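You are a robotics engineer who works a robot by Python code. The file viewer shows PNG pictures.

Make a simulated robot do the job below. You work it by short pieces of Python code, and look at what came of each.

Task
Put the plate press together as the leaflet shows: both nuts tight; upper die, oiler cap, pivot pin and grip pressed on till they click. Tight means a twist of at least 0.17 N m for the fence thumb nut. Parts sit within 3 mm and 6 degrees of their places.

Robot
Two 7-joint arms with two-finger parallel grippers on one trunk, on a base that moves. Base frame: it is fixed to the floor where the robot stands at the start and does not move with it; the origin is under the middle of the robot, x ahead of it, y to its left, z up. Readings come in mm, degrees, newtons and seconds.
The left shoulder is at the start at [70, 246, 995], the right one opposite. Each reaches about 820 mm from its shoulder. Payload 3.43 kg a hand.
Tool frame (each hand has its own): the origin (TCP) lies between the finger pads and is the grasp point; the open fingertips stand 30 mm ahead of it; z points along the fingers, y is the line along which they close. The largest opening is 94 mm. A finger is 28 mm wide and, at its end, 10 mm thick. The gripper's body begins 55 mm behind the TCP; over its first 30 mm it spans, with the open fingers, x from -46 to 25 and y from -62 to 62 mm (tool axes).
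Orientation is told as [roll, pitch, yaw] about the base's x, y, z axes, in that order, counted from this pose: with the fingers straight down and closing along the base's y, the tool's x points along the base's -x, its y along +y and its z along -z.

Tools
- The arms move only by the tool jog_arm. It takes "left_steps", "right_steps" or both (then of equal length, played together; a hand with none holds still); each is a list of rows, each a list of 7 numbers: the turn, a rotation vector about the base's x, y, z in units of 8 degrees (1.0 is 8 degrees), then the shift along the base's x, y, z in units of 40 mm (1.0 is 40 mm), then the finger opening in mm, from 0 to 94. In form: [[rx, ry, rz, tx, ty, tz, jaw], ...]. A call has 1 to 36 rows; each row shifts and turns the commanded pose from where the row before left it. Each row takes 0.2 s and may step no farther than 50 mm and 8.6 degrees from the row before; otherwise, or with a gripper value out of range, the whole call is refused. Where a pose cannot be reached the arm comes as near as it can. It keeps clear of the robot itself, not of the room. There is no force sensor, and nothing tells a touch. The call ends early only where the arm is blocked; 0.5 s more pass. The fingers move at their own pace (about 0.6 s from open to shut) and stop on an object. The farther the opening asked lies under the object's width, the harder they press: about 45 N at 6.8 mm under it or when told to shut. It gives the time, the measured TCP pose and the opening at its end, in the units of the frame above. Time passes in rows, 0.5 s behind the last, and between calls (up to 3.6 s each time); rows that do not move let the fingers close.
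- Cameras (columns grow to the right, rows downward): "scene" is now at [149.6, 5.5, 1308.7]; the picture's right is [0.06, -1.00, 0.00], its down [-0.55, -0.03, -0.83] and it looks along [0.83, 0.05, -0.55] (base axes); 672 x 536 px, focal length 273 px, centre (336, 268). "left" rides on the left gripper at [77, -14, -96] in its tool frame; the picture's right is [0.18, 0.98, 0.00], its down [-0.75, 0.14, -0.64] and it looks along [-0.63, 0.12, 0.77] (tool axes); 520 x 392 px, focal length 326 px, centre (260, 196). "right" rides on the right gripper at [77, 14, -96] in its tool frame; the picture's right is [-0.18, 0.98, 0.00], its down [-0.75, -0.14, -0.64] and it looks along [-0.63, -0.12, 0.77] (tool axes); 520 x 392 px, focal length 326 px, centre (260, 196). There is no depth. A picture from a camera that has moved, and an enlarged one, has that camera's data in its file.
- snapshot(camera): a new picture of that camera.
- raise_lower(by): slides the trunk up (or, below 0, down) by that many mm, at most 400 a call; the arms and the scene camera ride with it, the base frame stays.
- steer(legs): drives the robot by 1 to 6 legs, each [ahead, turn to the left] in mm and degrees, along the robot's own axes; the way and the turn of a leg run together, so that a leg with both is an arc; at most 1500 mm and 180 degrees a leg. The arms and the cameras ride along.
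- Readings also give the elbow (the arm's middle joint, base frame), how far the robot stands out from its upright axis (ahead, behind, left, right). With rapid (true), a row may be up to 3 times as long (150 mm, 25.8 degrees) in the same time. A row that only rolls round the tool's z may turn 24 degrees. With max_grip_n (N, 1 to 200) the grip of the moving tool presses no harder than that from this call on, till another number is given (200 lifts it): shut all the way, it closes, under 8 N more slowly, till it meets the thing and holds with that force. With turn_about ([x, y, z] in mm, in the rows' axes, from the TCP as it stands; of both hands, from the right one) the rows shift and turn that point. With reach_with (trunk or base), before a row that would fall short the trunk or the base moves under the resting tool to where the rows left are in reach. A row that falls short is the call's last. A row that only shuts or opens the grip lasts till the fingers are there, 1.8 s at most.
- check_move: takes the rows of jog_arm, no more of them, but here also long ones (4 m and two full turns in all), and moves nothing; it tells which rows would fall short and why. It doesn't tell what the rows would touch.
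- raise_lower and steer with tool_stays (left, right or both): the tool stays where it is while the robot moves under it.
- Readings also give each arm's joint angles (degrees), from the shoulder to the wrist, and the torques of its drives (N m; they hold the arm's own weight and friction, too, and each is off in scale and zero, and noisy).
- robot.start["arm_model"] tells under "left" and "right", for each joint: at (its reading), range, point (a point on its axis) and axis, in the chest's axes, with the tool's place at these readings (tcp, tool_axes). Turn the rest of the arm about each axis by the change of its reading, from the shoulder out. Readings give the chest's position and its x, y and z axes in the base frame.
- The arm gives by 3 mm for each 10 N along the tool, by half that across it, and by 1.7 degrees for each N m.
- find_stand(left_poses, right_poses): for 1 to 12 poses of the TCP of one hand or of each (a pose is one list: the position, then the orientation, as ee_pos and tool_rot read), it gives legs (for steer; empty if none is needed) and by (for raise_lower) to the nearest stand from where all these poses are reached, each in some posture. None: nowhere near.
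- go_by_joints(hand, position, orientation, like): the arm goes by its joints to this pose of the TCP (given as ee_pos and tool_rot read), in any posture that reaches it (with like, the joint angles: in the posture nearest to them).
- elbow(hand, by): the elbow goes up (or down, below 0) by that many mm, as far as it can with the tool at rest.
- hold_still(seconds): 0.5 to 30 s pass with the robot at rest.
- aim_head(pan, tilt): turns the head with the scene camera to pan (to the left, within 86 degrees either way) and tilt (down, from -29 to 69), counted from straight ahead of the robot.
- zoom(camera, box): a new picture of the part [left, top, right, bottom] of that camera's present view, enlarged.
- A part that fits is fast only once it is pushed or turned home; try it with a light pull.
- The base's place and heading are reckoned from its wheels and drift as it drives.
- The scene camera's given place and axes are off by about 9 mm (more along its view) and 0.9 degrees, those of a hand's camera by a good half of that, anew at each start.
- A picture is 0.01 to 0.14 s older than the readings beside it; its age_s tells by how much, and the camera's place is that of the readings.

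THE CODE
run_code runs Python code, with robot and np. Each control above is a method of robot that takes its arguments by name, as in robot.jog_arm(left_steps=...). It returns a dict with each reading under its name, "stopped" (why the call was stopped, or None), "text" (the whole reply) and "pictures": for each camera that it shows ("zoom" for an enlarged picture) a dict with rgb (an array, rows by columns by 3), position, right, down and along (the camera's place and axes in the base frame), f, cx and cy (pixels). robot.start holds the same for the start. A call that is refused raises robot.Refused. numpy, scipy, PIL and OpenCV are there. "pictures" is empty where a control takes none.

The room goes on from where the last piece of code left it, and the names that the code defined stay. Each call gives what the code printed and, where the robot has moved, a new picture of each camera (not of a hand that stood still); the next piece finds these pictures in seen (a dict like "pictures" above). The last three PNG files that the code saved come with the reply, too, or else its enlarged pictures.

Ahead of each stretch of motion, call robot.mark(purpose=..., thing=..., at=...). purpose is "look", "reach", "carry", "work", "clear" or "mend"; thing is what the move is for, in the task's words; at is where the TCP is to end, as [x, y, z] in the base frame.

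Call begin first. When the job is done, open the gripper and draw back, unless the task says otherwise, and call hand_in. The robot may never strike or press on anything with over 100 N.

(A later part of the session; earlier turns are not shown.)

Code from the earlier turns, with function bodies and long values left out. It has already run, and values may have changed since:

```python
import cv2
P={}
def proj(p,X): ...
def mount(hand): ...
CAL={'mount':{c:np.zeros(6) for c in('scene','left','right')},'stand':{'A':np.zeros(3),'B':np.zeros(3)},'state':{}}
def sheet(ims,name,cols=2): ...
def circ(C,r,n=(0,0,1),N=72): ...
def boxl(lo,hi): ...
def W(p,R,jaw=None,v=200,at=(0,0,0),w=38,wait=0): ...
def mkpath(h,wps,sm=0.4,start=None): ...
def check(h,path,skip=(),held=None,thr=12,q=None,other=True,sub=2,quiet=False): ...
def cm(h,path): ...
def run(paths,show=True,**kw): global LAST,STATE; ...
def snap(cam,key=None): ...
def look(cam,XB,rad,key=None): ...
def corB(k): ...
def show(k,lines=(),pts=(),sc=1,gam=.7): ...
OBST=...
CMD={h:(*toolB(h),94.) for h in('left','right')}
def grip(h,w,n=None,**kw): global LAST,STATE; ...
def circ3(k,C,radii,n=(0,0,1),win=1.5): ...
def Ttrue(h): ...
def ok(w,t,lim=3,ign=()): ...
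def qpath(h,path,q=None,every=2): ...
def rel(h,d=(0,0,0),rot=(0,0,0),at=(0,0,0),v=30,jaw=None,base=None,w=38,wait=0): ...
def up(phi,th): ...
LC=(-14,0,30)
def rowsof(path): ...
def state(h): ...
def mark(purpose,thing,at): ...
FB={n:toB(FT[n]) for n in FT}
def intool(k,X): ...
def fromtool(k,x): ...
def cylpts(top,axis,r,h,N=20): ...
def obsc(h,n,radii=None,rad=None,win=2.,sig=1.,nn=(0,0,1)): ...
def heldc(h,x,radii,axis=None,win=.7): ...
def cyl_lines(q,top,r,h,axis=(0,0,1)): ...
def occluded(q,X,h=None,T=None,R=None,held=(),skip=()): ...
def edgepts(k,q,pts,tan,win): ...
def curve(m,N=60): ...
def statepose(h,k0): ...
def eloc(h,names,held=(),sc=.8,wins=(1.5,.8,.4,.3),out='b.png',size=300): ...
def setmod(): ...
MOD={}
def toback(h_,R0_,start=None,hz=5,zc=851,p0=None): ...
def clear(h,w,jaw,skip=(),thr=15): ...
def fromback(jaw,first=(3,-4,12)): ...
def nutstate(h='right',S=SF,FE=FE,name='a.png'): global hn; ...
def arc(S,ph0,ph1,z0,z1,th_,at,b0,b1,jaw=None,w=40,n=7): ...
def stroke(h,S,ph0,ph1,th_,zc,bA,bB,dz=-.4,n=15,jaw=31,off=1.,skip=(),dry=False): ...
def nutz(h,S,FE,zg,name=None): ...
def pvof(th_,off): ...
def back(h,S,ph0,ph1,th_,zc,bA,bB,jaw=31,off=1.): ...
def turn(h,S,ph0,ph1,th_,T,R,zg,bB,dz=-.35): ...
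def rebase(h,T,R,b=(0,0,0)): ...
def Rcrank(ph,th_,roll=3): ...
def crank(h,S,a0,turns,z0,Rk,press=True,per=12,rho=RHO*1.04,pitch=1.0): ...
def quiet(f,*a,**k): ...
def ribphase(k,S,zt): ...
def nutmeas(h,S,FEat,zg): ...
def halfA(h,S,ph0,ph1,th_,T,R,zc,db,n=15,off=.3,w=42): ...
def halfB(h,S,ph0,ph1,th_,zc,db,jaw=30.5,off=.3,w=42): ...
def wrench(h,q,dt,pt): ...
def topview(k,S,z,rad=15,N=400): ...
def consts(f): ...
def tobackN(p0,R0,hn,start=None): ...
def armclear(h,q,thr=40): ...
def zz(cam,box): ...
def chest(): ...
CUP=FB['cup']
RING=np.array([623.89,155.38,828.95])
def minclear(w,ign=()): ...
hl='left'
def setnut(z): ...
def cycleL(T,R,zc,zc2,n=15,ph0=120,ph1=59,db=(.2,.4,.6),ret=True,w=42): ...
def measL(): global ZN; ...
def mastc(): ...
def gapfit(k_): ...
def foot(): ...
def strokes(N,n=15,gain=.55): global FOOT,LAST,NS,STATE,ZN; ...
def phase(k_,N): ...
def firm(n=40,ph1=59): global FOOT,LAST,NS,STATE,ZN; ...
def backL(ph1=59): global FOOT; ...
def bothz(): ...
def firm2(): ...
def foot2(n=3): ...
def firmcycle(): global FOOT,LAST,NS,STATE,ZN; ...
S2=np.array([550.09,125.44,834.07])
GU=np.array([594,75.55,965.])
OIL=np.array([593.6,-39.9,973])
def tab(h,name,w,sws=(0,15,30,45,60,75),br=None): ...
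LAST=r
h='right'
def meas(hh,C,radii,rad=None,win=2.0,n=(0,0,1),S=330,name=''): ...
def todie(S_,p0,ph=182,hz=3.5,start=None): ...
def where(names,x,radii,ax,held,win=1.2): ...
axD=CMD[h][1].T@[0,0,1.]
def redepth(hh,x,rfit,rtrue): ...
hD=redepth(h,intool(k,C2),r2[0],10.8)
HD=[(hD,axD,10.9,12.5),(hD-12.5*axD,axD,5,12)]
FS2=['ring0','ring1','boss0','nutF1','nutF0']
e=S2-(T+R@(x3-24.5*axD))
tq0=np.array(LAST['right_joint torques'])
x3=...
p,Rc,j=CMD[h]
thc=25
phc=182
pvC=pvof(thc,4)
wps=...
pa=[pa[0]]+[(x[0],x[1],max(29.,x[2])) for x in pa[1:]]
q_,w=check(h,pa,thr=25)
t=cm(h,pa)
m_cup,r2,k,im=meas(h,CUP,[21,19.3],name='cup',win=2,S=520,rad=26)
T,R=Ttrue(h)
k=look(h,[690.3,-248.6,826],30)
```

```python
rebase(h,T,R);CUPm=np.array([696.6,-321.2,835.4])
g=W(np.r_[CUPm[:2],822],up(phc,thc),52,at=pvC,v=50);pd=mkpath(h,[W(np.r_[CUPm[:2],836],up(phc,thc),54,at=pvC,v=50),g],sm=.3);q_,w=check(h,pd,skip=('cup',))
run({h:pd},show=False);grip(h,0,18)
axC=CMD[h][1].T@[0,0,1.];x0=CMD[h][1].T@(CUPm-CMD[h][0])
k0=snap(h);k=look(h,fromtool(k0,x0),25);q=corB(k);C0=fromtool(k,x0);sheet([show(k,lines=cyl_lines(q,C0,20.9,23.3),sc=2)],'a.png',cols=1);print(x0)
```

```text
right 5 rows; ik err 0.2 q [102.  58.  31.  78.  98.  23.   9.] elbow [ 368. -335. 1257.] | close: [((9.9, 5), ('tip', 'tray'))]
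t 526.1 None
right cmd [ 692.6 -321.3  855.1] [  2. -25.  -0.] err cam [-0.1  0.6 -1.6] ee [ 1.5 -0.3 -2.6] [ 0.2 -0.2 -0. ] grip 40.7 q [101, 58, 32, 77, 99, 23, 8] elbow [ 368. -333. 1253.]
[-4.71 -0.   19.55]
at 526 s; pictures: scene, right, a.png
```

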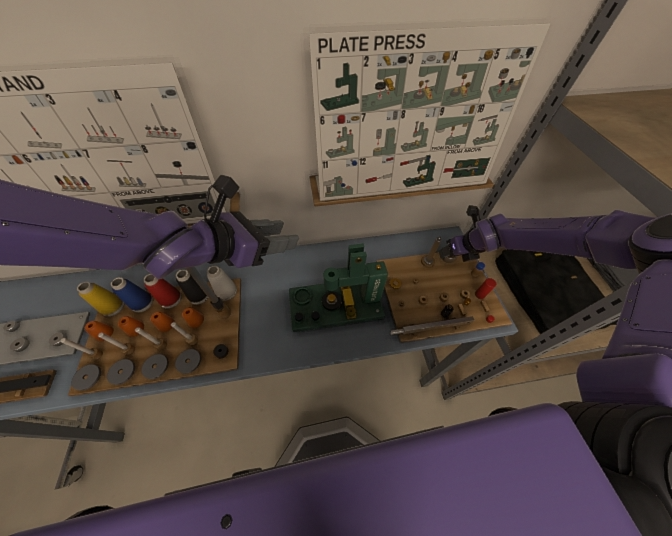

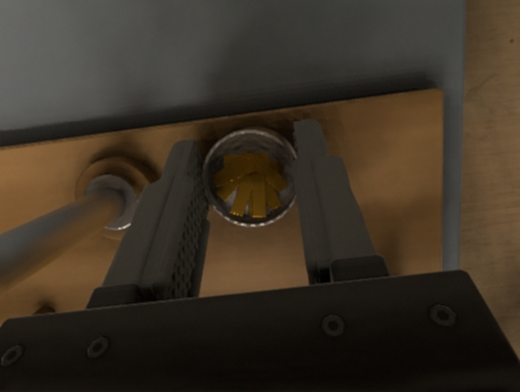

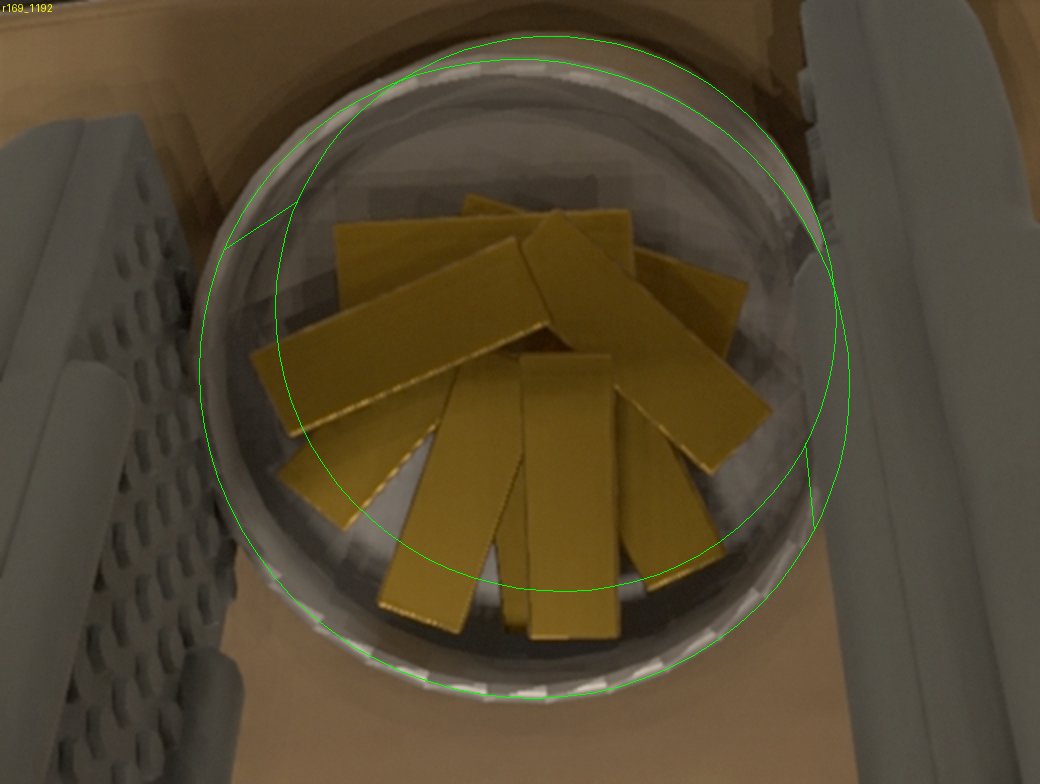

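```python
C2,r2,sc_=circ3(k,C0,[21.25],win=.45);xx=intool(k,C2);print(xx,r2)
T,R=Ttrue(h);print('by pose',R.T@(CUPm-T))
tm,Rm=mount(h);cc=tm+Rm@CAL['mount'][h][:3];hC=cc+(xx-cc)*(1-1.5/np.linalg.norm(xx-cc));RC=r2[0]*(1-1.5/np.linalg.norm(xx-cc));print(hC,RC)
heldC=cylpts(hC,axC,21,23.3);HC=[(hC,axC,21.2,23.3)];OBST.pop('cup',None)
p0=CMD[h][0]+CMD[h][1]@hC
pb=mkpath(h,[W(p0+[-2,0,20],CMD[h][1],at=hC,v=50),W([650,-308,875],up(phc,thc),at=hC,v=120),W([580,-215,896],up(178,thc),at=hC,v=190),W([520,-80,898],up(174,thc),at=hC,v=200),W([510,30,896],up(172,thc),at=hC,v=200),W([530,135,890],up(168,thc),at=hC,v=190),W([585,170,880],up(165,thc),at=hC,v=150),W(RING+[-4,2,23.3+10],up(165,thc),at=hC,v=100),W(RING+[0,0,23.3+3],up(165,thc),at=hC,v=35)],sm=.5)
q3,w=check(h,pb,held=heldC,thr=22,skip=('tray','bench'));t=cm(h,pb)
if ok(w,t,lim=7,ign=('ring',)):
    mark('carry','cup',pb[-1][0]);run({h:pb},show=False)
    MOD['bd1P']=('c',np.array([554.1,170.35,846.8]),10.8);MOD['bd2P']=('c',np.array([550.1,125.45,846.8]),10.8)
    FR=['boss0','nutF1','nutF0','nutB0','nutB1','ring0','guideB']
    T,R=eloc(h,FR,held=HC,out='b.png')
    x3,im=heldc(h,hC,[RC],axis=axC,win=.5);print('cup bottom',T+R@(x3-23.3*axC),'target',RING);sheet([im],'a.png')
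```

```text
[-4.53 -0.51 19.63] [21.21]
by pose [-4.05  0.69 18.07]
[-3.64 -0.31 18.44] 20.978349032628604
right 25 rows; ik err 0.1 q [89.  6. 57. 87. 42. 75. 91.] elbow [ 480.  -99. 1226.] | close: [((3.0, 25), ('held', 'ring')), ((8.4, 21), ('held', 'bd1P')), ((8.7, 23), ('arm', 'otherhand')), ((10.0, 25), ('held', 'plate')), ((11.5, 25), ('tip', 'ring')), ((14.0, 20), ('held', 'bd2P')), ((16.4, 3), ('body', 'ram')), ((16.5, 25), ('body', 'guide')), ((18.4, 25), ('tip', 'plate')), ((18.7, 16), ('cam', 'cheeks')), ((19.6, 12), ('tip', 'column')), ((19.7, 21), ('held', 'sock1')), ((20.1, 20), ('tip', 'bd2P')), ((21.2, 5), ('fing', 'ram')), ((21.3, 6), ('tip', 'ram')), ((21.4, 1), ('tip', 'ramring')), ((21.8, 1), ('fing', 'ramring'))]
every row is in reach
nutF1 hidden
nutF0 hidden
nutB0 hidden
guideB hidden
right eloc true-cmd [-0.27  0.68 -0.88] [-0.01  0.08  0.12] prior chi2 5.6 {'boss0': (41, 0.1), 'nutB1': (11, 0.03), 'ring0': (19, 0.08)}
held [-3.77 -0.24 18.38] moved [-0.12  0.06 -0.06] r [21.04] sc 6.9
cup bottom [623.42 156.04 831.06] target [623.89 155.38 828.95]
at 532 s; pictures: scene, right, b.png, a.png
```

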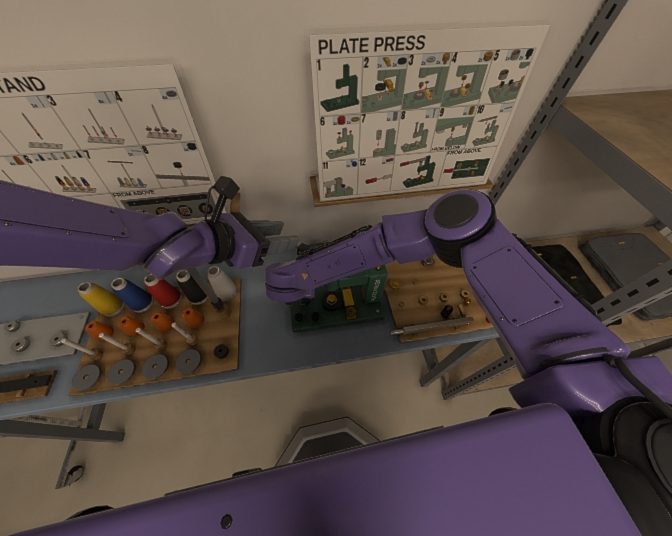

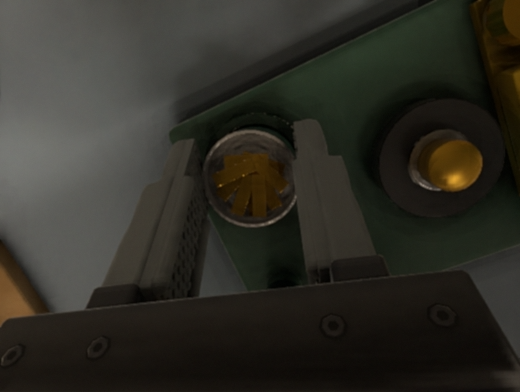

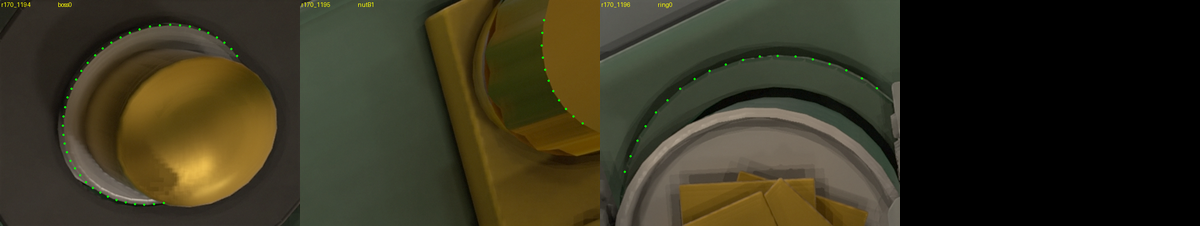

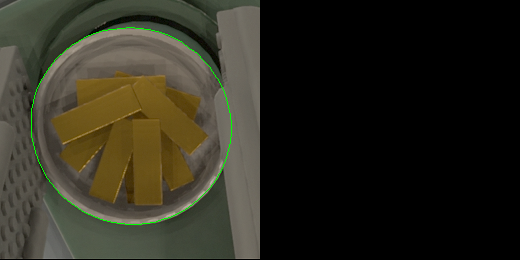

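```python
FR=['boss0','nutB1','ring0','ring1']
e=RING-(T+R@(x3-23.3*axC));tq0=np.array(LAST['right_joint torques'])
run({h:mkpath(h,[rel(h,(e[0]*.8,e[1]*.8,-1),v=8),rel(h,(e[0]*.8,e[1]*.8,e[2]-2.8),v=10)],sm=.2)},show=False)
T,R,x3,im=where(FR,hC,[RC],axC,HC,win=.5);bt=T+R@(x3-23.3*axC);print('bottom',bt.round(2),(x3-hC).round(2),np.array(LAST['right_joint torques'])-tq0)
if bt[2]<827.6 and np.linalg.norm(x3-hC)<.6:
    e=RING-bt;run({h:mkpath(h,[rel(h,(e[0]*.6,e[1]*.6,821.9-bt[2]),v=12)],sm=.2)},show=False)
    T,R,x3,im=where(FR,hC,[RC],axC,HC,win=.5);bt=T+R@(x3-23.3*axC);print('bottom',bt.round(2),(x3-hC).round(2),np.array(LAST['right_joint torques'])-tq0,'corner',T+R@np.array(LC))
sheet([im],'a.png')
```

```text
bottom [624.77 155.9  827.18] [-0.13  0.05 -0.06] [ 0.33 -0.07  0.01 -0.11 -0.07 -0.03  0.03]
bottom [623.93 156.28 822.25] [-0.14  0.05 -0.06] [-0.83 -0.57 -0.86  0.41  0.11 -0.06  0.01] corner [619.68 157.15 830.7 ]
at 534 s; pictures: scene, right, a.png
```

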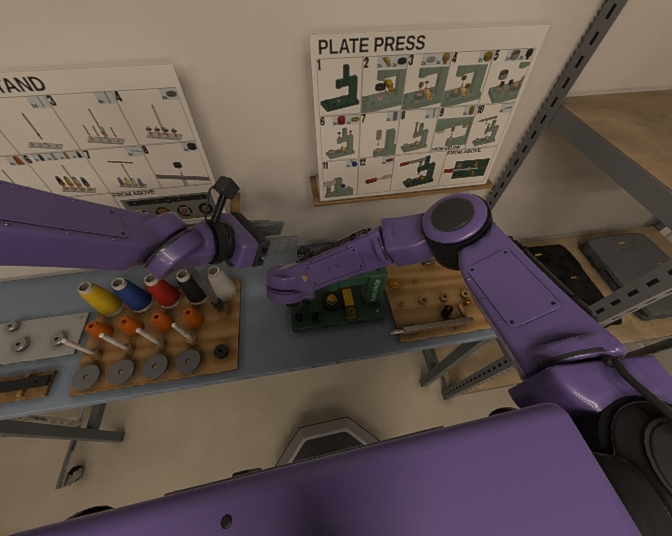

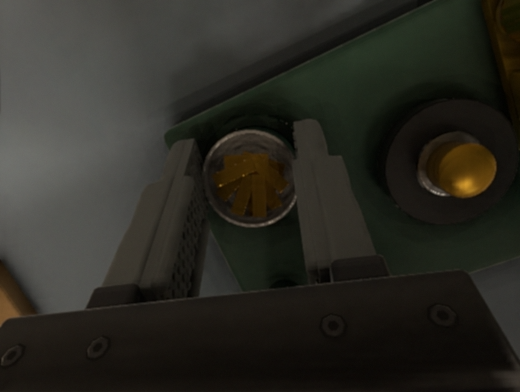

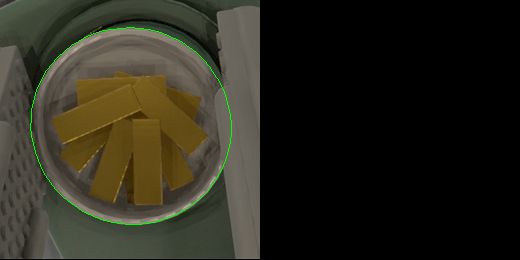

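```python
OBST['cupP']=('c',623.9,155.4,21.2,822,845.5)
def Rzx(z,x):
    z=np.array(z,float);z/=np.linalg.norm(z);x=np.array(x,float);x=x-(x@z)*z;x/=np.linalg.norm(x);return np.stack([x,np.cross(z,x),z],1)
dH=np.array([-.1,.72,.69]);dH/=np.linalg.norm(dH);HEAD=np.array([520,190,1020.])
for nm,xx_ in [('cam up',(0,-.7,.7)),('cam up-robot',(-1,-.7,.7)),('cam robot',(-1,0,0)),('cam robot-down',(-1,.5,-.5))]:
    Rl_=Rzx(-dH,xx_);tab('left',nm,W(HEAD,Rl_,at=(0,0,20)),sws=(20,35,50,65,80),br=-1);tab('left','  pre',W(HEAD+60*dH,Rl_,at=(0,0,20)),sws=(20,35,50,65,80),br=-1)
RAM=np.array([690.3,-248.6,930.4])
for thr_ in (70,80):
  for ph in (170,190): tab('right','pick %d %d'%(thr_,ph),W(np.r_[RAM[:2],895],up(ph,thr_),at=(0,0,15)),sws=(0,15,30,45,60))
  s_,c_=np.sin(np.radians(thr_)),np.cos(np.radians(thr_))
  for zz_ in [(.8,.55,-.22),(.95,.3,0),(.6,.7,-.4)]:
    u=np.array(zz_,float);u-=(u@dH)*dH;u/=np.linalg.norm(u);zR=c_*dH+s_*u;xR=-s_*dH+c_*u
    tab('right','hand %d %s'%(thr_,zR.round(2)),W(HEAD-83*dH,Rzx(zR,xR),at=(0,0,15)),sws=(15,30,45,60,75))
CAP=FB['cap'];print(CAP)
for th_ in (0,15,26):
  for ph in (150,180,210):
    g=W(np.r_[CAP[:2],815],up(ph,th_),at=pvof(th_,4));print(th_,ph,clear(h,g,32,skip=('cap','tray','bench'),thr=25));tab(h,'',g,sws=(15,30,45,60),br=1)
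```

```text
cam up 20:141 12 15 125 79 -32 35 | 35:136 25 22 125 51 -20 48 | 50:129 38 31 125 -2 -14 93 | 65:116 49 45 125 -47 -22 135 | 80:97 57 66 125 -64 -35 152
  pre 20:152 17 8 129 65 -37 48 | 35:148 31 14 129 37 -27 65 | 50:142 45 23 129 -1 -24 97 | 65:131 57 37 129 -34 -31 127 | 80:107 66 62 129 -51 -42 145
cam up-robot 20:141 12 15 125 79 -32 -9 | 35:136 25 22 125 51 -20 3 | 50:129 38 31 125 -2 -14 48 | 65:116 49 45 125 -47 -22 90 | 80:97 57 66 125 -64 -35 107
  pre 20:152 17 8 129 65 -37 3 | 35:148 31 14 129 37 -27 20 | 50:142 45 23 129 -1 -24 52 | 65:131 57 37 129 -34 -31 82 | 80:107 66 62 129 -51 -42 100
cam robot 20:141 12 15 125 79 -32 -54 | 35:136 25 22 125 51 -20 -40 | 50:129 38 31 125 -2 -14 3 | 65:116 49 45 125 -47 -22 45 | 80:97 57 66 125 -64 -35 62
  pre 20:152 17 8 129 65 -37 -41 | 35:148 31 14 129 37 -27 -24 | 50:142 45 23 129 -1 -24 7 | 65:131 57 37 129 -34 -31 37 | 80:107 66 62 129 -51 -42 55
cam robot-down 20:141 12 15 125 79 -32 -89 | 35:136 25 22 125 51 -20 -76 | 50:129 38 31 125 -2 -14 -31 | 65:116 49 45 125 -47 -22 10 | 80:97 57 66 125 -64 -35 26
  pre 20:152 17 8 129 65 -37 -76 | 35:148 31 14 129 37 -27 -59 | 50:142 45 23 129 -1 -24 -27 | 65:131 57 37 129 -34 -31 2 | 80:107 66 62 129 -51 -42 19
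pick 70 170 0:106 20 -5 103 -32 80 157 | 15:106 33 2 103 -37 77 146 | 30:104 45 11 103 -40 73 136 | 45:98 57 25 103 -43 68 126 | 60:82 67 47 103 -45 62 116
pick 70 190 0:106 30 -8 97 -62 76 163 | 15:108 42 0 97 150 -67 14 | 15:108 42 0 97 -66 67 157 | 30:106 54 9 97 141 -57 3 | 30:106 54 9 97 -69 57 152 | 45:99 65 25 97 133 -47 -7 | 45:99 65 25 97 -70 47 147 | 60:75 75 56 97 127 -36 -19 | 60:75 75 56 97 -71 36 141
hand 70 [ 0.75  0.66 -0.08] 15:106 -11 12 125 -66 122 -98 | 30:102 1 17 125 -70 113 -104 | 45:97 15 24 125 -73 102 -108 | 60:90 27 31 125 158 -91 121 | 60:90 27 31 125 -75 91 -112 | 75:80 38 42 125 147 -78 108 | 75:80 38 42 125 -76 78 -116
hand 70 [0.88 0.45 0.16] 45:88 -1 23 115 -147 -149 160 | 45:88 -1 23 115 -89 149 -141 | 60:82 10 30 115 -91 135 -141 | 75:74 21 39 115 -93 121 -140
hand 70 [ 0.55  0.8  -0.25] 15:114 0 11 127 -69 91 -75 | 30:110 13 17 127 154 -80 145 | 30:110 13 17 127 -70 79 -80 | 45:105 26 24 127 146 -68 132 | 45:105 26 24 127 -71 68 -85 | 60:97 38 33 127 139 -55 119 | 60:97 38 33 127 -69 55 -90 | 75:84 49 47 127 135 -43 105 | 75:84 49 47 127 -66 43 -97
pick 80 170 0:99 21 -3 98 -38 95 150 | 15:99 33 5 98 -45 92 141 | 30:96 45 16 98 -51 87 133 | 45:88 56 31 98 -56 80 126 | 60:71 65 55 98 159 -72 -19 | 60:71 65 55 98 -60 72 120
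pick 80 190 0:99 32 -5 92 -68 90 156 | 15:99 43 4 92 153 -81 19 | 15:99 43 4 92 -73 81 152 | 30:96 55 16 92 141 -71 9 | 30:96 55 16 92 -78 71 149 | 45:86 65 34 92 129 -60 0 | 45:86 65 34 92 -82 60 147 | 60:60 72 68 92 118 -49 -8 | 60:60 72 68 92 -87 49 146
hand 80 [ 0.8   0.56 -0.21] 15:112 -16 17 129 -151 -113 163 | 15:112 -16 17 129 -46 113 -91 | 30:107 -2 21 129 -52 109 -101 | 45:102 10 26 129 -57 103 -110 | 60:94 22 32 129 -60 95 -117 | 75:84 33 42 129 -62 86 -124
hand 80 [0.94 0.34 0.04] 45:93 -6 25 119 -128 -149 165 | 45:93 -6 25 119 -71 149 -136 | 60:86 5 31 119 -148 -141 147 | 60:86 5 31 119 -78 141 -142 | 75:78 16 39 119 -83 130 -145
hand 80 [ 0.6   0.7  -0.39] 15:120 -3 15 131 -53 82 -73 | 30:116 9 19 131 -53 74 -82 | 45:110 23 25 131 -52 65 -91 | 60:102 35 34 131 -49 57 -102 | 75:89 46 46 131 -44 48 -115
[ 474.1  -348.48  822.74]
0 150 [(-3.6, ('tip', 'blk2')), (8.2, ('cam', 'shelf')), (10.0, ('fing', 'blk2'))]
 15:129 48 -17 102 129 21 20 | 30:135 60 -13 102 102 32 32 | 45:142 72 -11 102 84 44 33 | 60:159 84 -20 102 70 57 30
0 180 [(8.5, ('tip', 'blk2')), (13.1, ('fing', 'blk2'))]
 15:129 48 -16 102 128 21 -7 | 30:134 60 -13 102 101 31 4 | 45:140 72 -10 102 84 44 5 | 60:155 84 -15 102 70 57 1
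0 210 [(-4.4, ('tip', 'blk2')), (10.0, ('fing', 'blk2')), (19.6, ('fing', 'lever'))]
 15:129 47 -16 103 127 20 -35 | 30:134 59 -13 103 100 31 -24 | 45:141 72 -10 103 83 44 -23 | 60:155 84 -16 103 69 57 -27
15 150 [(-1.2, ('tip', 'blk2')), (14.5, ('fing', 'blk2'))]
 15:134 49 -22 113 30 14 120 | 30:143 62 -23 113 47 23 87 | 45:160 73 -32 113 49 35 69 | 60:36 97 99 113 45 46 55
15 180 [(8.5, ('tip', 'blk2')), (17.6, ('fing', 'blk2'))]
 15:136 52 -26 111 5 3 118 | 30:148 64 -29 111 67 13 40 | 60:51 99 85 111 59 39 14
15 210 [(-1.8, ('tip', 'blk2')), (14.0, ('fing', 'blk2')), (17.8, ('wrist', 'shelf'))]
 30:149 65 -29 106 122 14 -44 | 60:55 99 82 106 79 39 -33
26 150 [(1.6, ('tip', 'blk2')), (17.7, ('fing', 'blk2')), (22.0, ('fing', 'lever'))]
 15:134 52 -24 119 -6 31 144 | 30:145 64 -28 119 6 33 118 | 60:56 99 76 119 19 45 75
26 180 [(8.7, ('tip', 'blk2')), (21.3, ('fing', 'blk2'))]
 15:140 57 -32 114 -46 18 155 | 30:158 67 -41 114 -8 12 109 | 60:70 104 63 114 45 26 27
26 210 [(-2.4, ('wrist', 'shelf')), (0.8, ('tip', 'blk2')), (13.9, ('body', 'shelf'))]
 15:141 59 -33 106 -126 18 -153 | 45:18 102 108 106 121 17 -60 | 60:74 104 61 106 95 28 -49
at 534 s; pictures: none, as the robot has not moved
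```

```python
for th_ in (0,10,20):
  for ph in (180,200,220,245,270):
    g=W(np.r_[OIL[:2],968.5],up(ph,th_),at=pvof(th_,8 if th_<5 else 4));print('oil',th_,ph,clear(h,g,30,skip=('oiler','column','beam'),thr=30)[:2],end=' ');tab(h,'',g,sws=(30,45,60),br=1)
for th_ in (15,26,36):
  for ph in (150,165,180,195):
    g=W(np.r_[GU[:2],965.5],up(ph,th_),at=pvof(th_,1));print('guide',th_,ph,clear(h,g,40,skip=('guide','beam'),thr=30)[:2],end=' ');tab(h,'',g,sws=(30,45,60),br=1)
```

```text
oil 0 180 [(5.5, ('body', 'cheeks')), (10.9, ('fing', 'cheeks'))]  30:134 20 22 107 119 49 30 | 45:127 31 32 107 100 60 35 | 60:117 41 46 107 83 73 36
oil 0 200 [(5.5, ('body', 'cheeks')), (5.9, ('fing', 'cheeks'))]  30:134 20 22 107 119 49 10 | 45:127 31 33 107 100 60 16 | 60:117 41 47 107 83 73 16
oil 0 220 [(5.1, ('fing', 'cheeks')), (5.5, ('body', 'cheeks'))]  30:134 19 22 107 119 49 -9 | 45:127 31 33 107 100 60 -3 | 60:117 41 47 107 83 72 -3
oil 0 245 [(5.5, ('body', 'cheeks')), (10.3, ('fing', 'cheeks'))]  30:134 19 22 107 119 48 -33 | 45:127 31 33 107 100 60 -28 | 60:117 41 47 107 83 72 -27
oil 0 270 [(11.3, ('body', 'cheeks')), (20.9, ('fing', 'cheeks'))]  30:134 19 22 108 119 48 -57 | 45:127 31 33 108 100 59 -52 | 60:117 41 47 108 83 72 -52
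oil 10 180 [(4.8, ('body', 'cheeks')), (10.9, ('fing', 'cheeks'))]  30:137 21 21 115 105 38 49 | 45:131 33 30 115 87 52 51 | 60:120 44 44 115 73 66 48
oil 10 200 [(5.7, ('fing', 'cheeks')), (7.4, ('body', 'cheeks'))]  30:138 22 19 115 110 35 25 | 45:131 34 29 115 91 48 29 | 60:121 45 43 115 76 62 27
oil 10 220 [(4.8, ('fing', 'cheeks')), (6.6, ('tip', 'cheeks'))]  30:138 23 18 114 118 34 -2 | 45:132 35 28 114 97 46 4 | 60:121 46 42 114 81 60 4
oil 10 245 [(9.0, ('tip', 'cheeks')), (9.9, ('fing', 'cheeks'))]  30:137 23 18 112 128 36 -37 | 45:131 35 28 112 105 47 -28 | 60:121 46 42 112 88 59 -26
oil 10 270 [(17.3, ('tip', 'cheeks')), (20.5, ('fing', 'cheeks'))]  30:136 23 18 109 134 41 -70 | 45:130 35 29 109 111 50 -60 | 60:120 45 43 109 93 62 -56
oil 20 180 [(6.4, ('body', 'cheeks')), (10.9, ('fing', 'cheeks'))]  30:140 22 19 123 78 33 77 | 45:133 34 28 123 68 47 71 | 60:123 46 41 123 57 62 63
oil 20 200 [(7.2, ('fing', 'cheeks')), (9.8, ('tip', 'cheeks'))]  30:141 24 16 123 87 24 52 | 45:135 37 25 123 75 38 47 | 60:125 49 37 123 64 53 41
oil 20 220 [(7.4, ('tip', 'cheeks')), (7.5, ('fing', 'cheeks'))]  30:141 26 14 121 111 19 9 | 45:136 39 23 121 90 32 15 | 60:126 51 35 121 76 47 12
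oil 20 245 [(10.1, ('tip', 'cheeks')), (14.1, ('fing', 'cheeks'))]  30:140 27 13 116 143 24 -50 | 45:135 40 22 116 113 34 -32 | 60:125 51 36 116 94 47 -27
oil 20 270 [(18.6, ('tip', 'cheeks')), (24.7, ('fing', 'cheeks'))]  30:137 27 14 109 152 37 -89 | 45:132 39 24 109 126 44 -73 | 60:122 50 39 109 105 54 -66
guide 15 150 [(-0.5, ('fing', 'cheeks')), (1.5, ('tip', 'cheeks'))]  30:129 4 35 106 96 52 95 | 45:121 14 45 106 80 65 94 | 60:111 22 56 106 65 78 90
guide 15 165 [(1.2, ('fing', 'cheeks')), (4.3, ('body', 'cheeks'))]  30:130 6 34 108 96 46 83 | 45:122 16 44 108 79 60 83 | 60:111 24 55 108 65 73 78
guide 15 180 [(2.3, ('body', 'cheeks')), (5.5, ('fing', 'cheeks'))]  30:131 7 33 109 96 41 70 | 45:123 18 43 109 80 54 70 | 60:112 26 54 109 66 68 65
guide 15 195 [(-1.4, ('body', 'cheeks')), (1.0, ('fing', 'cheeks'))]  30:132 9 32 110 99 36 54 | 45:123 19 42 110 83 49 55 | 60:113 28 53 110 69 63 51
guide 26 150 [(2.1, ('fing', 'cheeks')), (2.5, ('tip', 'cheeks'))]  30:129 1 38 110 79 58 110 | 45:120 11 46 110 64 72 106 | 60:110 19 56 110 50 86 99
guide 26 165 [(2.5, ('fing', 'cheeks')), (5.3, ('tip', 'cheeks'))]  30:131 4 36 114 73 50 104 | 45:122 14 44 114 61 64 98 | 60:111 23 55 114 48 78 90
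guide 26 180 [(4.7, ('body', 'cheeks')), (5.5, ('fing', 'cheeks'))]  30:132 7 34 117 69 42 97 | 45:124 18 42 117 59 56 89 | 60:113 27 53 117 48 69 80
guide 26 195 [(-1.5, ('body', 'cheeks')), (-0.1, ('fing', 'cheeks'))]  30:133 10 31 119 66 33 87 | 45:125 21 40 119 59 46 77 | 60:114 30 51 119 50 60 68
guide 36 150 [(3.7, ('tip', 'cheeks')), (4.7, ('fing', 'cheeks'))]  30:128 -1 39 112 65 67 120 | 45:119 7 47 112 52 81 113 | 60:108 15 56 112 37 95 103
guide 36 165 [(3.9, ('fing', 'cheeks')), (6.0, ('tip', 'cheeks'))]  30:130 1 37 118 56 59 118 | 45:121 12 45 118 45 73 108 | 60:110 20 54 118 33 86 97
guide 36 180 [(5.5, ('fing', 'cheeks')), (9.5, ('body', 'cheeks'))]  30:132 5 34 123 46 50 115 | 45:123 16 42 123 39 63 103 | 60:112 26 51 123 31 75 90
guide 36 195 [(-0.1, ('fing', 'cheeks')), (0.9, ('body', 'cheeks'))]  30:133 10 30 125 36 40 113 | 45:125 21 38 125 34 51 96 | 60:114 32 48 125 30 62 82
at 534 s; pictures: none, as the robot has not moved
```

```python
p,Rc,j=CMD[h];thp=10;pvP=pvof(thp,7);php=180
wps=[W(p,Rc,52,wait=.15),W(p+[-3,0,19],Rc,52,v=70),W([580,160,858],up(166,thc),48,at=pvC,v=150),W([525,115,872],up(170,thc),42,at=pvC,v=200),W([506,20,884],up(174,22),36,at=pvC,v=230),W([500,-100,886],up(178,16),32,at=pvP,v=230),W([484,-250,876],up(php,thp),30,at=pvP,v=230),W([475,-335,850],up(php,thp),30,at=pvP,v=170),W([474,-348.5,832],up(php,thp),30,at=pvP,v=70)]
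pa=mkpath(h,wps);pa=[pa[0]]+[(x[0],x[1],52. if i<3 else x[2]) for i,x in enumerate(pa[1:])];q_,w=check(h,pa,thr=22);t=cm(h,pa);qpath(h,pa,every=3)
RLh=Rzx(-dH,(-1,0,0));wLpre=W(HEAD+70*dH,RLh,40,at=(0,0,20),v=120,w=36)
pl=mkpath(hl,[wLpre]);ql,wl=check(hl,pl,thr=40,other=False);tl=cm(hl,pl);print(len(pa),len(pl))
```

```text
right 20 rows; ik err 0.3 q [128. 116.  29. 111.  42.  75. -11.] elbow [ 126. -374. 1158.] | close: [((1.4, 1), ('tip', 'ring')), ((2.9, 3), ('tip', 'cupP')), ((5.8, 1), ('fing', 'cupP')), ((8.4, 1), ('tip', 'plate')), ((9.3, 17), ('tip', 'lever')), ((11.4, 3), ('arm', 'otherhand')), ((13.7, 8), ('cam', 'cheeks')), ((14.5, 5), ('tip', 'bd2P')), ((14.5, 20), ('tip', 'cap')), ((14.7, 3), ('body', 'guide')), ((15.0, 5), ('tip', 'bd1P')), ((17.8, 1), ('fing', 'ring')), ((18.2, 20), ('tip', 'blk2')), ((19.6, 1), ('fing', 'dringP')), ((19.6, 2), ('tip', 'dringP')), ((19.9, 20), ('tip', 'tray')), ((20.3, 12), ('elbow', 'shelf')), ((20.5, 16), ('tip', 'spring'))]
every row is in reach
3 [612. 156. 879.] [345. -25.   0.] [89.  7. 58. 89. 40. 77. 91.] [ 480. -104. 1228.] 0
6 [536. 125. 902.] [349. -25.   0.] [ 95.  14.  56. 111.  34.  82. 100.] [ 479. -140. 1258.] 0
9 [504.   5. 917.] [354. -21.   0.] [105.  39.  44. 131.  29.  73.  93.] [ 433. -261. 1290.] 0
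12 [ 496. -130.  916.] [358. -15.   0.] [124.  69.  22. 135.  38.  61.  61.] [ 310. -368. 1291.] 0
15 [ 484. -260.  904.] [360. -10.   0.] [130. 111.  26. 125.  36.  82.   5.] [ 149. -383. 1171.] 0
18 [ 476. -339.  875.] [360. -10.   0.] [127. 116.  31. 114.  41.  77. -10.] [ 124. -375. 1160.] 0
left 18 rows; ik err 0.3 q [155.   6.   3. 130.  81. -51. -44.] elbow [ 319.  420. 1499.] | close: [((36.9, 11), ('conn', 'mast'))]
left hand would fall short: row 6, 7, 8, 9, 10, 11, 12, 13, 14, 15, 16, 17 (row 6: the arm would meet the other arm; short by 7.0 mm and 6.0 degrees; another posture of the arm reaches the last pose; with reach_with the robot looks for a place from which the rows are in reach)
21 19
at 534 s; pictures: scene
```

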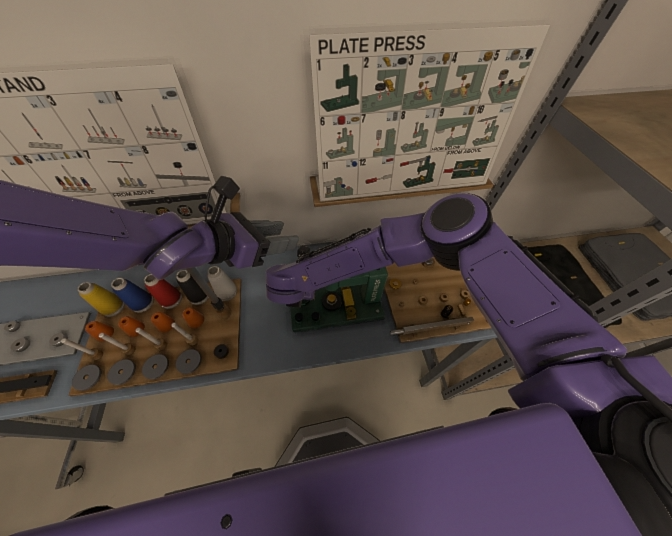

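```python
RLh=Rzx(-dH,(-1,-.7,.7));wLpre=W(HEAD+70*dH,RLh,40,at=(0,0,20),v=120,w=38)
pl=mkpath(hl,[wLpre]);ql,wl=check(hl,pl,thr=40,other=False)
def delay(path,n): return [path[0]]*n+list(path)
def cm2(paths):
    rs={h_:[list(map(float,r_)) for r_ in rowsof(p_)] for h_,p_ in paths.items()};n=max(len(v) for v in rs.values())
    for h_ in rs: rs[h_]+=[[0,0,0,0,0,0,rs[h_][-1][6]]]*(n-len(rs[h_]))
    t=robot.check_move(**{h_+'_steps':v[:36] for h_,v in rs.items()})['text'];print(n,t);return t
pl2=delay(pl,max(9,len(pa)-len(pl)));t=cm2({h:pa,hl:pl2})
if t.startswith('every') and ok(w,t,lim=7,ign=('cupP','ring')) and minclear(wl)[0]>20:
    mark('reach','oiler cap',W(np.r_[CAP[:2],815],up(php,thp),at=pvP)['p']);run({h:pa,hl:pl2})
    k=snap(h);q=corB(k);sheet([show(k,lines=cyl_lines(q,CAP,10,10.6),sc=2)],'a.png',cols=1)
```

```text
left 11 rows; ik err 0.2 q [155.  10.   5. 130.  76. -47.   1.] elbow [ 318.  439. 1496.] | close: []
20 every row is in reach
t 538.6 chest z 1249.6
right cmd [ 475.6 -348.5  864. ] [360. -10.   0.] err cam [-0.8  1.6 -0.1] ee [ 2.1  0.3 -0.3] [ 0.2  0.1 -0.1] grip 30.7 q [152, 63, -28, 111, 88, 22, 18] elbow [ 278. -365. 1341.]
left cmd [ 511.   254.7 1082. ] [237.9 -38.9 -34.1] err cam [ 1.1 -3.  -0.4] ee [ 0.7 -1.9 -1.5] [-0.5 -0.1  0.3] grip 39.5 q [154, 9, 4, 129, 78, -47, 0] elbow [ 320.  434. 1496.]
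at 539 s; pictures: scene, right, left, a.png
```

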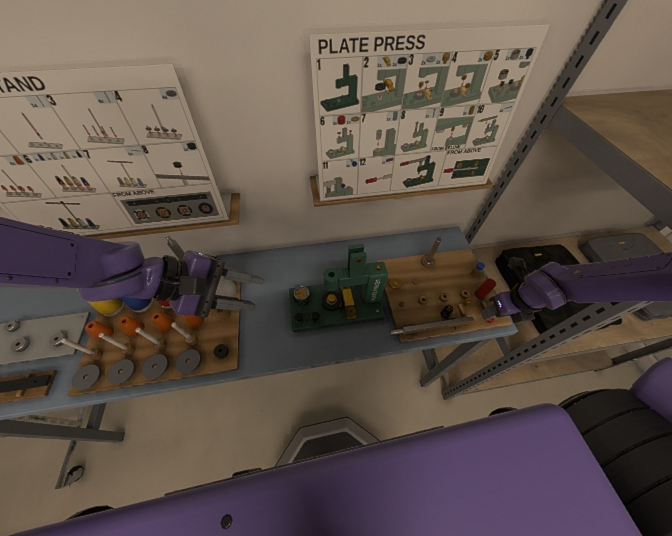

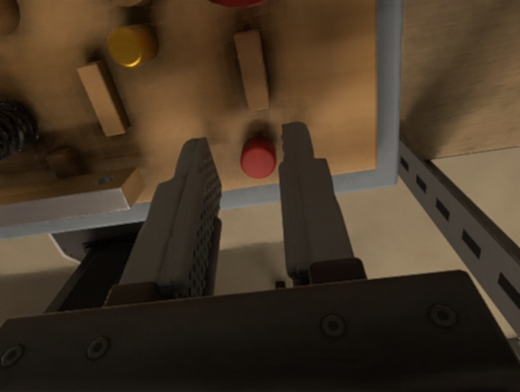

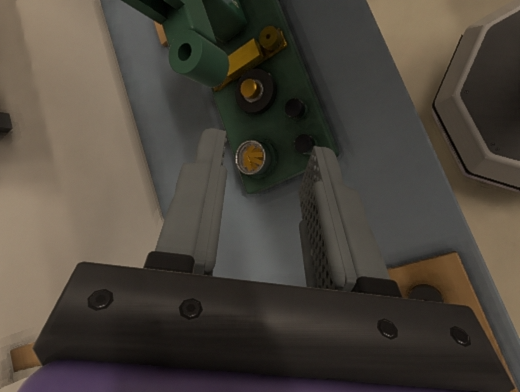

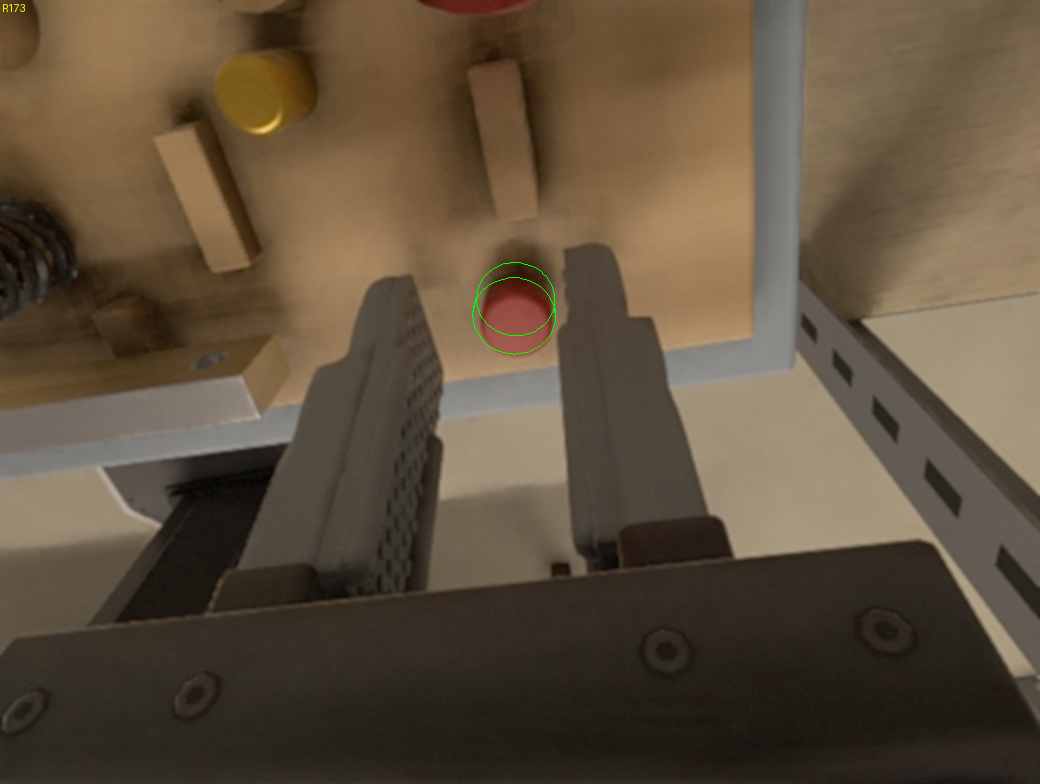

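```python
MOD['die0']=('c',np.array([533.6,-307.5,830]),7.35)
k=look(h,[474.5,-349,817],16);q=corB(k);C2,r2,sc_=circ3(k,[474.5,-349,822.7],[8.4],win=2);print(C2,r2)
im1=show(k,lines=cyl_lines(q,C2,r2[0],10.6),sc=1.2);m_cap=C2
k=look(h,[533.6,-307.5,821],18);q=corB(k);C2,r2,sc_=circ3(k,[533.6,-307.5,830],[7.35],win=2);print(C2,r2);im2=show(k,lines=cyl_lines(q,C2,r2[0],17.9),sc=1.2)
k=look(h,[476,-275,833],26);q=corB(k);im3=show(k,lines=boxl([470,-289,823],[482,-96,843])+[circ([482,-275,833],4,(1,0,0))],sc=1.2)
k=look('scene',[500,-320,825],60);im4=show(k,sc=.95)
sheet([im1,im2,im3,im4],'a.png')
```

```text
[ 472.11 -348.66  822.7 ] [8.97]
[ 532.16 -307.2   830.  ] [6.89]
at 539 s; pictures: a.png
```

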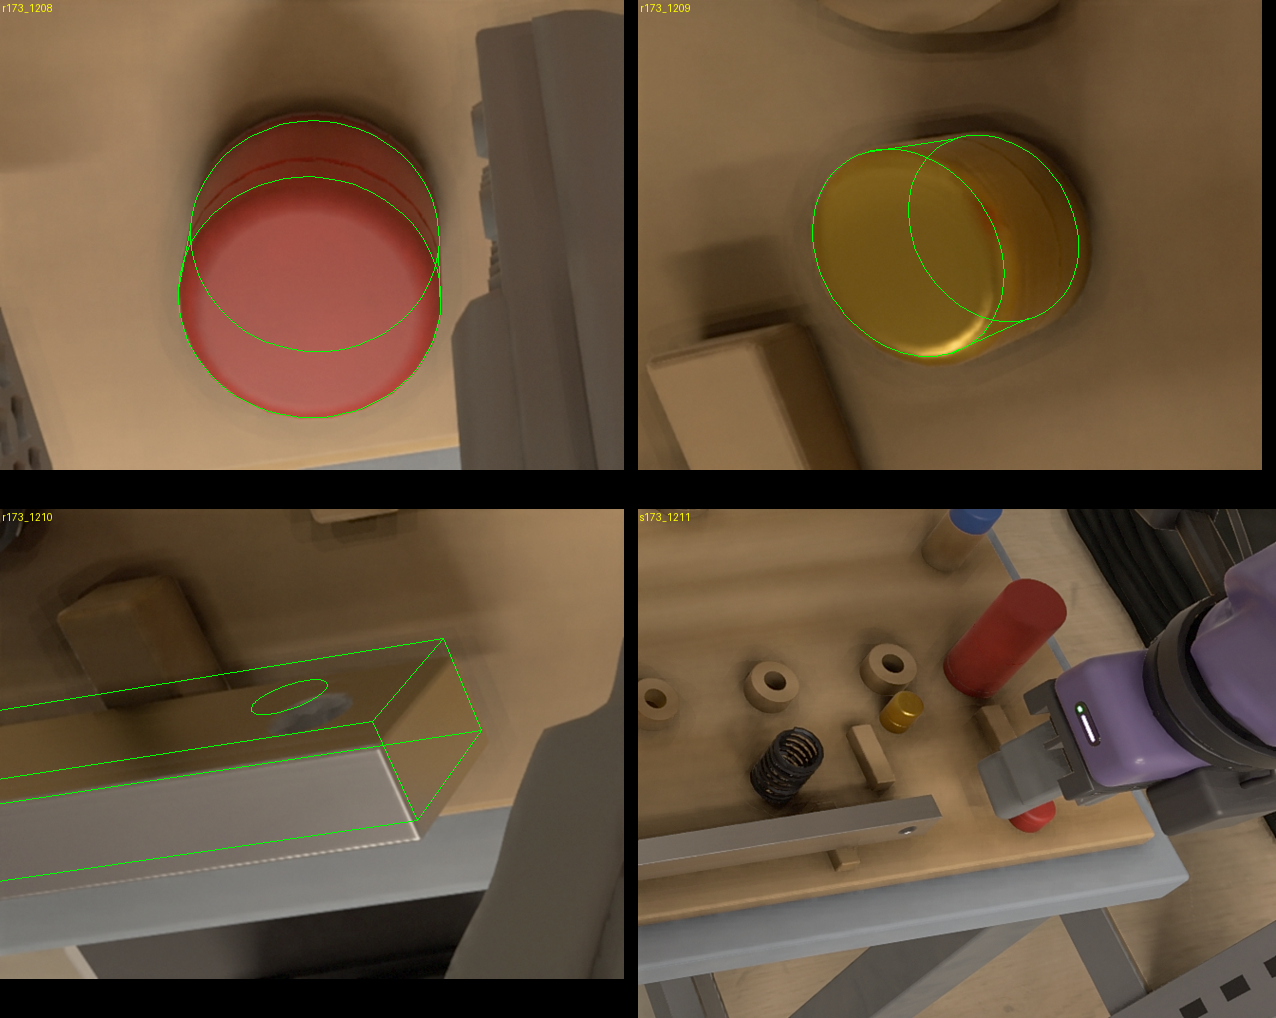

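```python
T,R=Ttrue(h);rebase(h,T,R);CAPm=np.array([472.7,-348.7,823.8])
g=W(np.r_[CAPm[:2],815.3],up(php,thp),26,at=pvP,v=45);pd=mkpath(h,[W(np.r_[CAPm[:2],826],up(php,thp),28,at=pvP,v=45),g],sm=.3);q_,w=check(h,pd,skip=('cap',))
run({h:pd},show=False);grip(h,0,45)
axP=CMD[h][1].T@[0,0,1.];x0=CMD[h][1].T@(CAPm-CMD[h][0])
k0=snap(h);k=look(h,fromtool(k0,x0-4*axP),16);q=corB(k);C0=fromtool(k,x0);C2,r2,sc_=circ3(k,C0,[8.9],win=1.5);print(x0,intool(k,C2),r2)
sheet([show(k,lines=cyl_lines(q,C2,r2[0],11.7),sc=1.2),show(look('scene',[473,-349,822],30),sc=.95)],'a.png')
```

```text
right 4 rows; ik err 0.2 q [148.  65. -26. 110.  83.  21.  22.] elbow [ 282. -371. 1329.] | close: [((3.2, 4), ('tip', 'tray')), ((5.7, 4), ('tip', 'blk2'))]
t 540.5 None
right cmd [ 474.3 -348.7  847.3] [360. -10.   0.] err cam [ 0.1 -1.2  0.6] ee [ 1.9 -2.7 -0.6] [ 0.1  0.2 -0.1] grip 16.9 q [148, 66, -25, 109, 84, 22, 20] elbow [ 280. -373. 1324.]
[-5.63  0.   22.84] [-5.02 -0.76 22.95] [8.86]
at 541 s; pictures: scene, right, a.png
```

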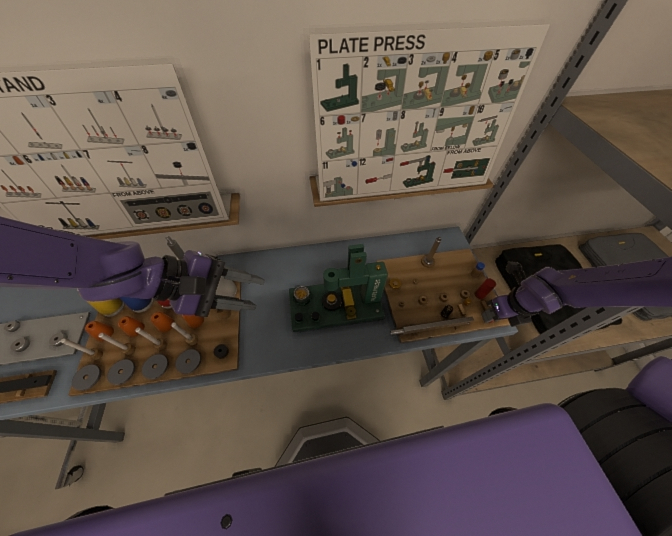

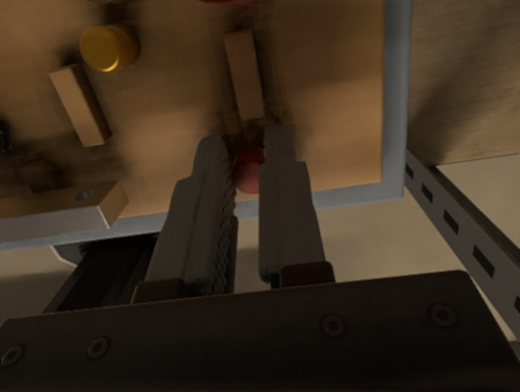

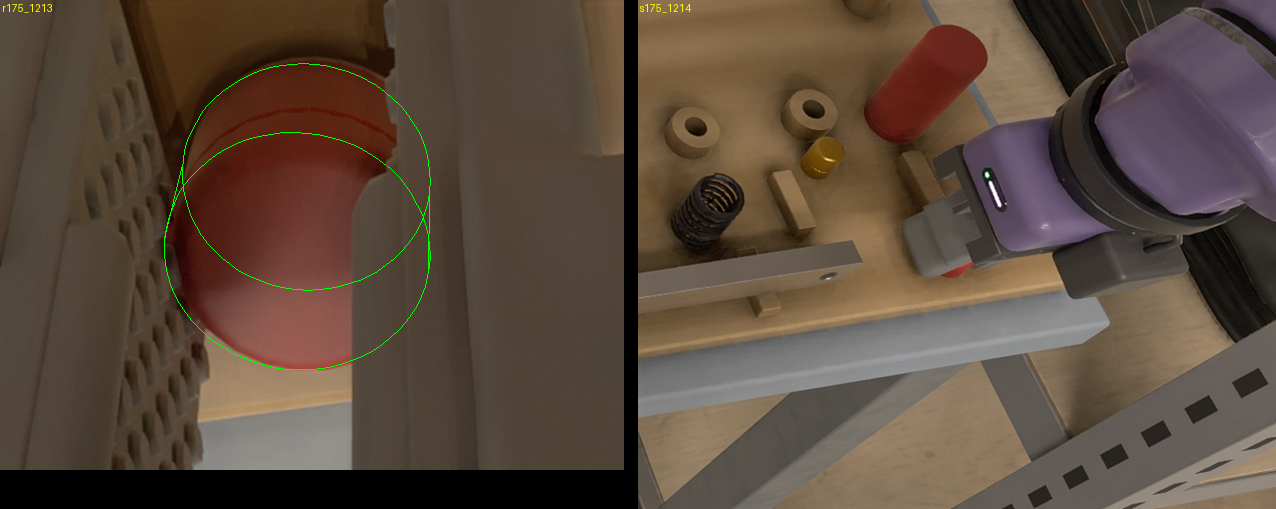

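```python
def fitarc(k,C,r_,n,a0,a1,win=.8,free=(0,1)):
    # fit centre (in the circle's plane) from the arc a0..a1 (degrees about bench z for n=z)
    q=corB(k);C=np.array(C,float);an=np.radians(np.linspace(a0,a1,40));from scipy.optimize import least_squares
    for wi in (win,win/2):
        pts=C+r_*np.stack([np.cos(an),np.sin(an),0*an],1);nr=np.stack([np.cos(an),np.sin(an),0*an],1);s=np.linspace(-wi,wi,41)
        uv=proj(q,(pts[:,None]+s[None,:,None]*nr[:,None]).reshape(-1,3)).reshape(40,41,2).astype(np.float32);st=cv2.remap(cv2.GaussianBlur(P[k]['rgb'].astype(np.float32),(0,0),1),uv[...,0],uv[...,1],cv2.INTER_LINEAR)
        g=np.linalg.norm(np.gradient(st,axis=1),axis=2);off=s[g.argmax(1)];x=least_squares(lambda d:nr[:,list(free)]@d-off,np.zeros(len(free)),loss='soft_l1',f_scale=.05).x;C[list(free)]+=x
    return C
T,R=Ttrue(h);Cb=fromtool(k,np.array([-5.2,0,22.9]));Cb[2]=812.1;Cb=fitarc(k,Cb,8.9,(0,0,1),-25,60,win=1.2);xb=intool(k,Cb);print('bottom',xb)
Ct=fitarc(k,Cb+[0,0,12.3],8.9,(0,0,1),130,195,win=1.0,free=(0,));print(Ct-Cb)
sheet([show(k,lines=cyl_lines(corB(k),Cb+[0,0,12.3],8.9,12.3),sc=1.5)],'a.png',cols=1)
hP=xb+12.3*axP;hP[1]=0;heldP=cylpts(hP,axP,8.9,12.3);HP=[(hP,axP,9,12.3)];OBST.pop('cap',None)
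p0=CMD[h][0]+CMD[h][1]@hP;phO=190
pb=mkpath(h,[W(p0+[0,0,22],CMD[h][1],at=hP,v=70),W([490,-312,895],up(182,thp),at=hP,v=200),W([545,-170,985],up(186,thp),at=hP,v=240),W([585,-70,1004],up(phO,thp),at=hP,v=180),W(OIL+[0,-3,12.3+10],up(phO,thp),at=hP,v=90),W(OIL+[0,0,12.3+4],up(phO,thp),at=hP,v=35)])
q3,w=check(h,pb,held=heldP,thr=22,skip=('tray','bench'));t=cm(h,pb)
```

```text
bottom [-6.91 -0.18 35.07]
[-0.24  0.   12.3 ]
right 15 rows; ik err 0.2 q [138.  28.  24. 117. 100.  44.  38.] elbow [ 389. -224. 1426.] | close: [((1.1, 1), ('tip', 'blk2')), ((4.7, 15), ('held', 'oiler')), ((7.4, 2), ('held', 'blk2')), ((8.5, 15), ('tip', 'oiler')), ((11.0, 15), ('held', 'column')), ((14.8, 15), ('tip', 'column')), ((14.9, 15), ('fing', 'cheeks')), ((16.7, 1), ('fing', 'blk2')), ((17.3, 15), ('tip', 'beam')), ((17.6, 1), ('fore', 'shelf')), ((18.7, 15), ('body', 'cheeks')), ((19.3, 15), ('tip', 'cheeks')), ((20.3, 15), ('held', 'beam'))]
every row is in reach
at 541 s; pictures: scene, a.png
```

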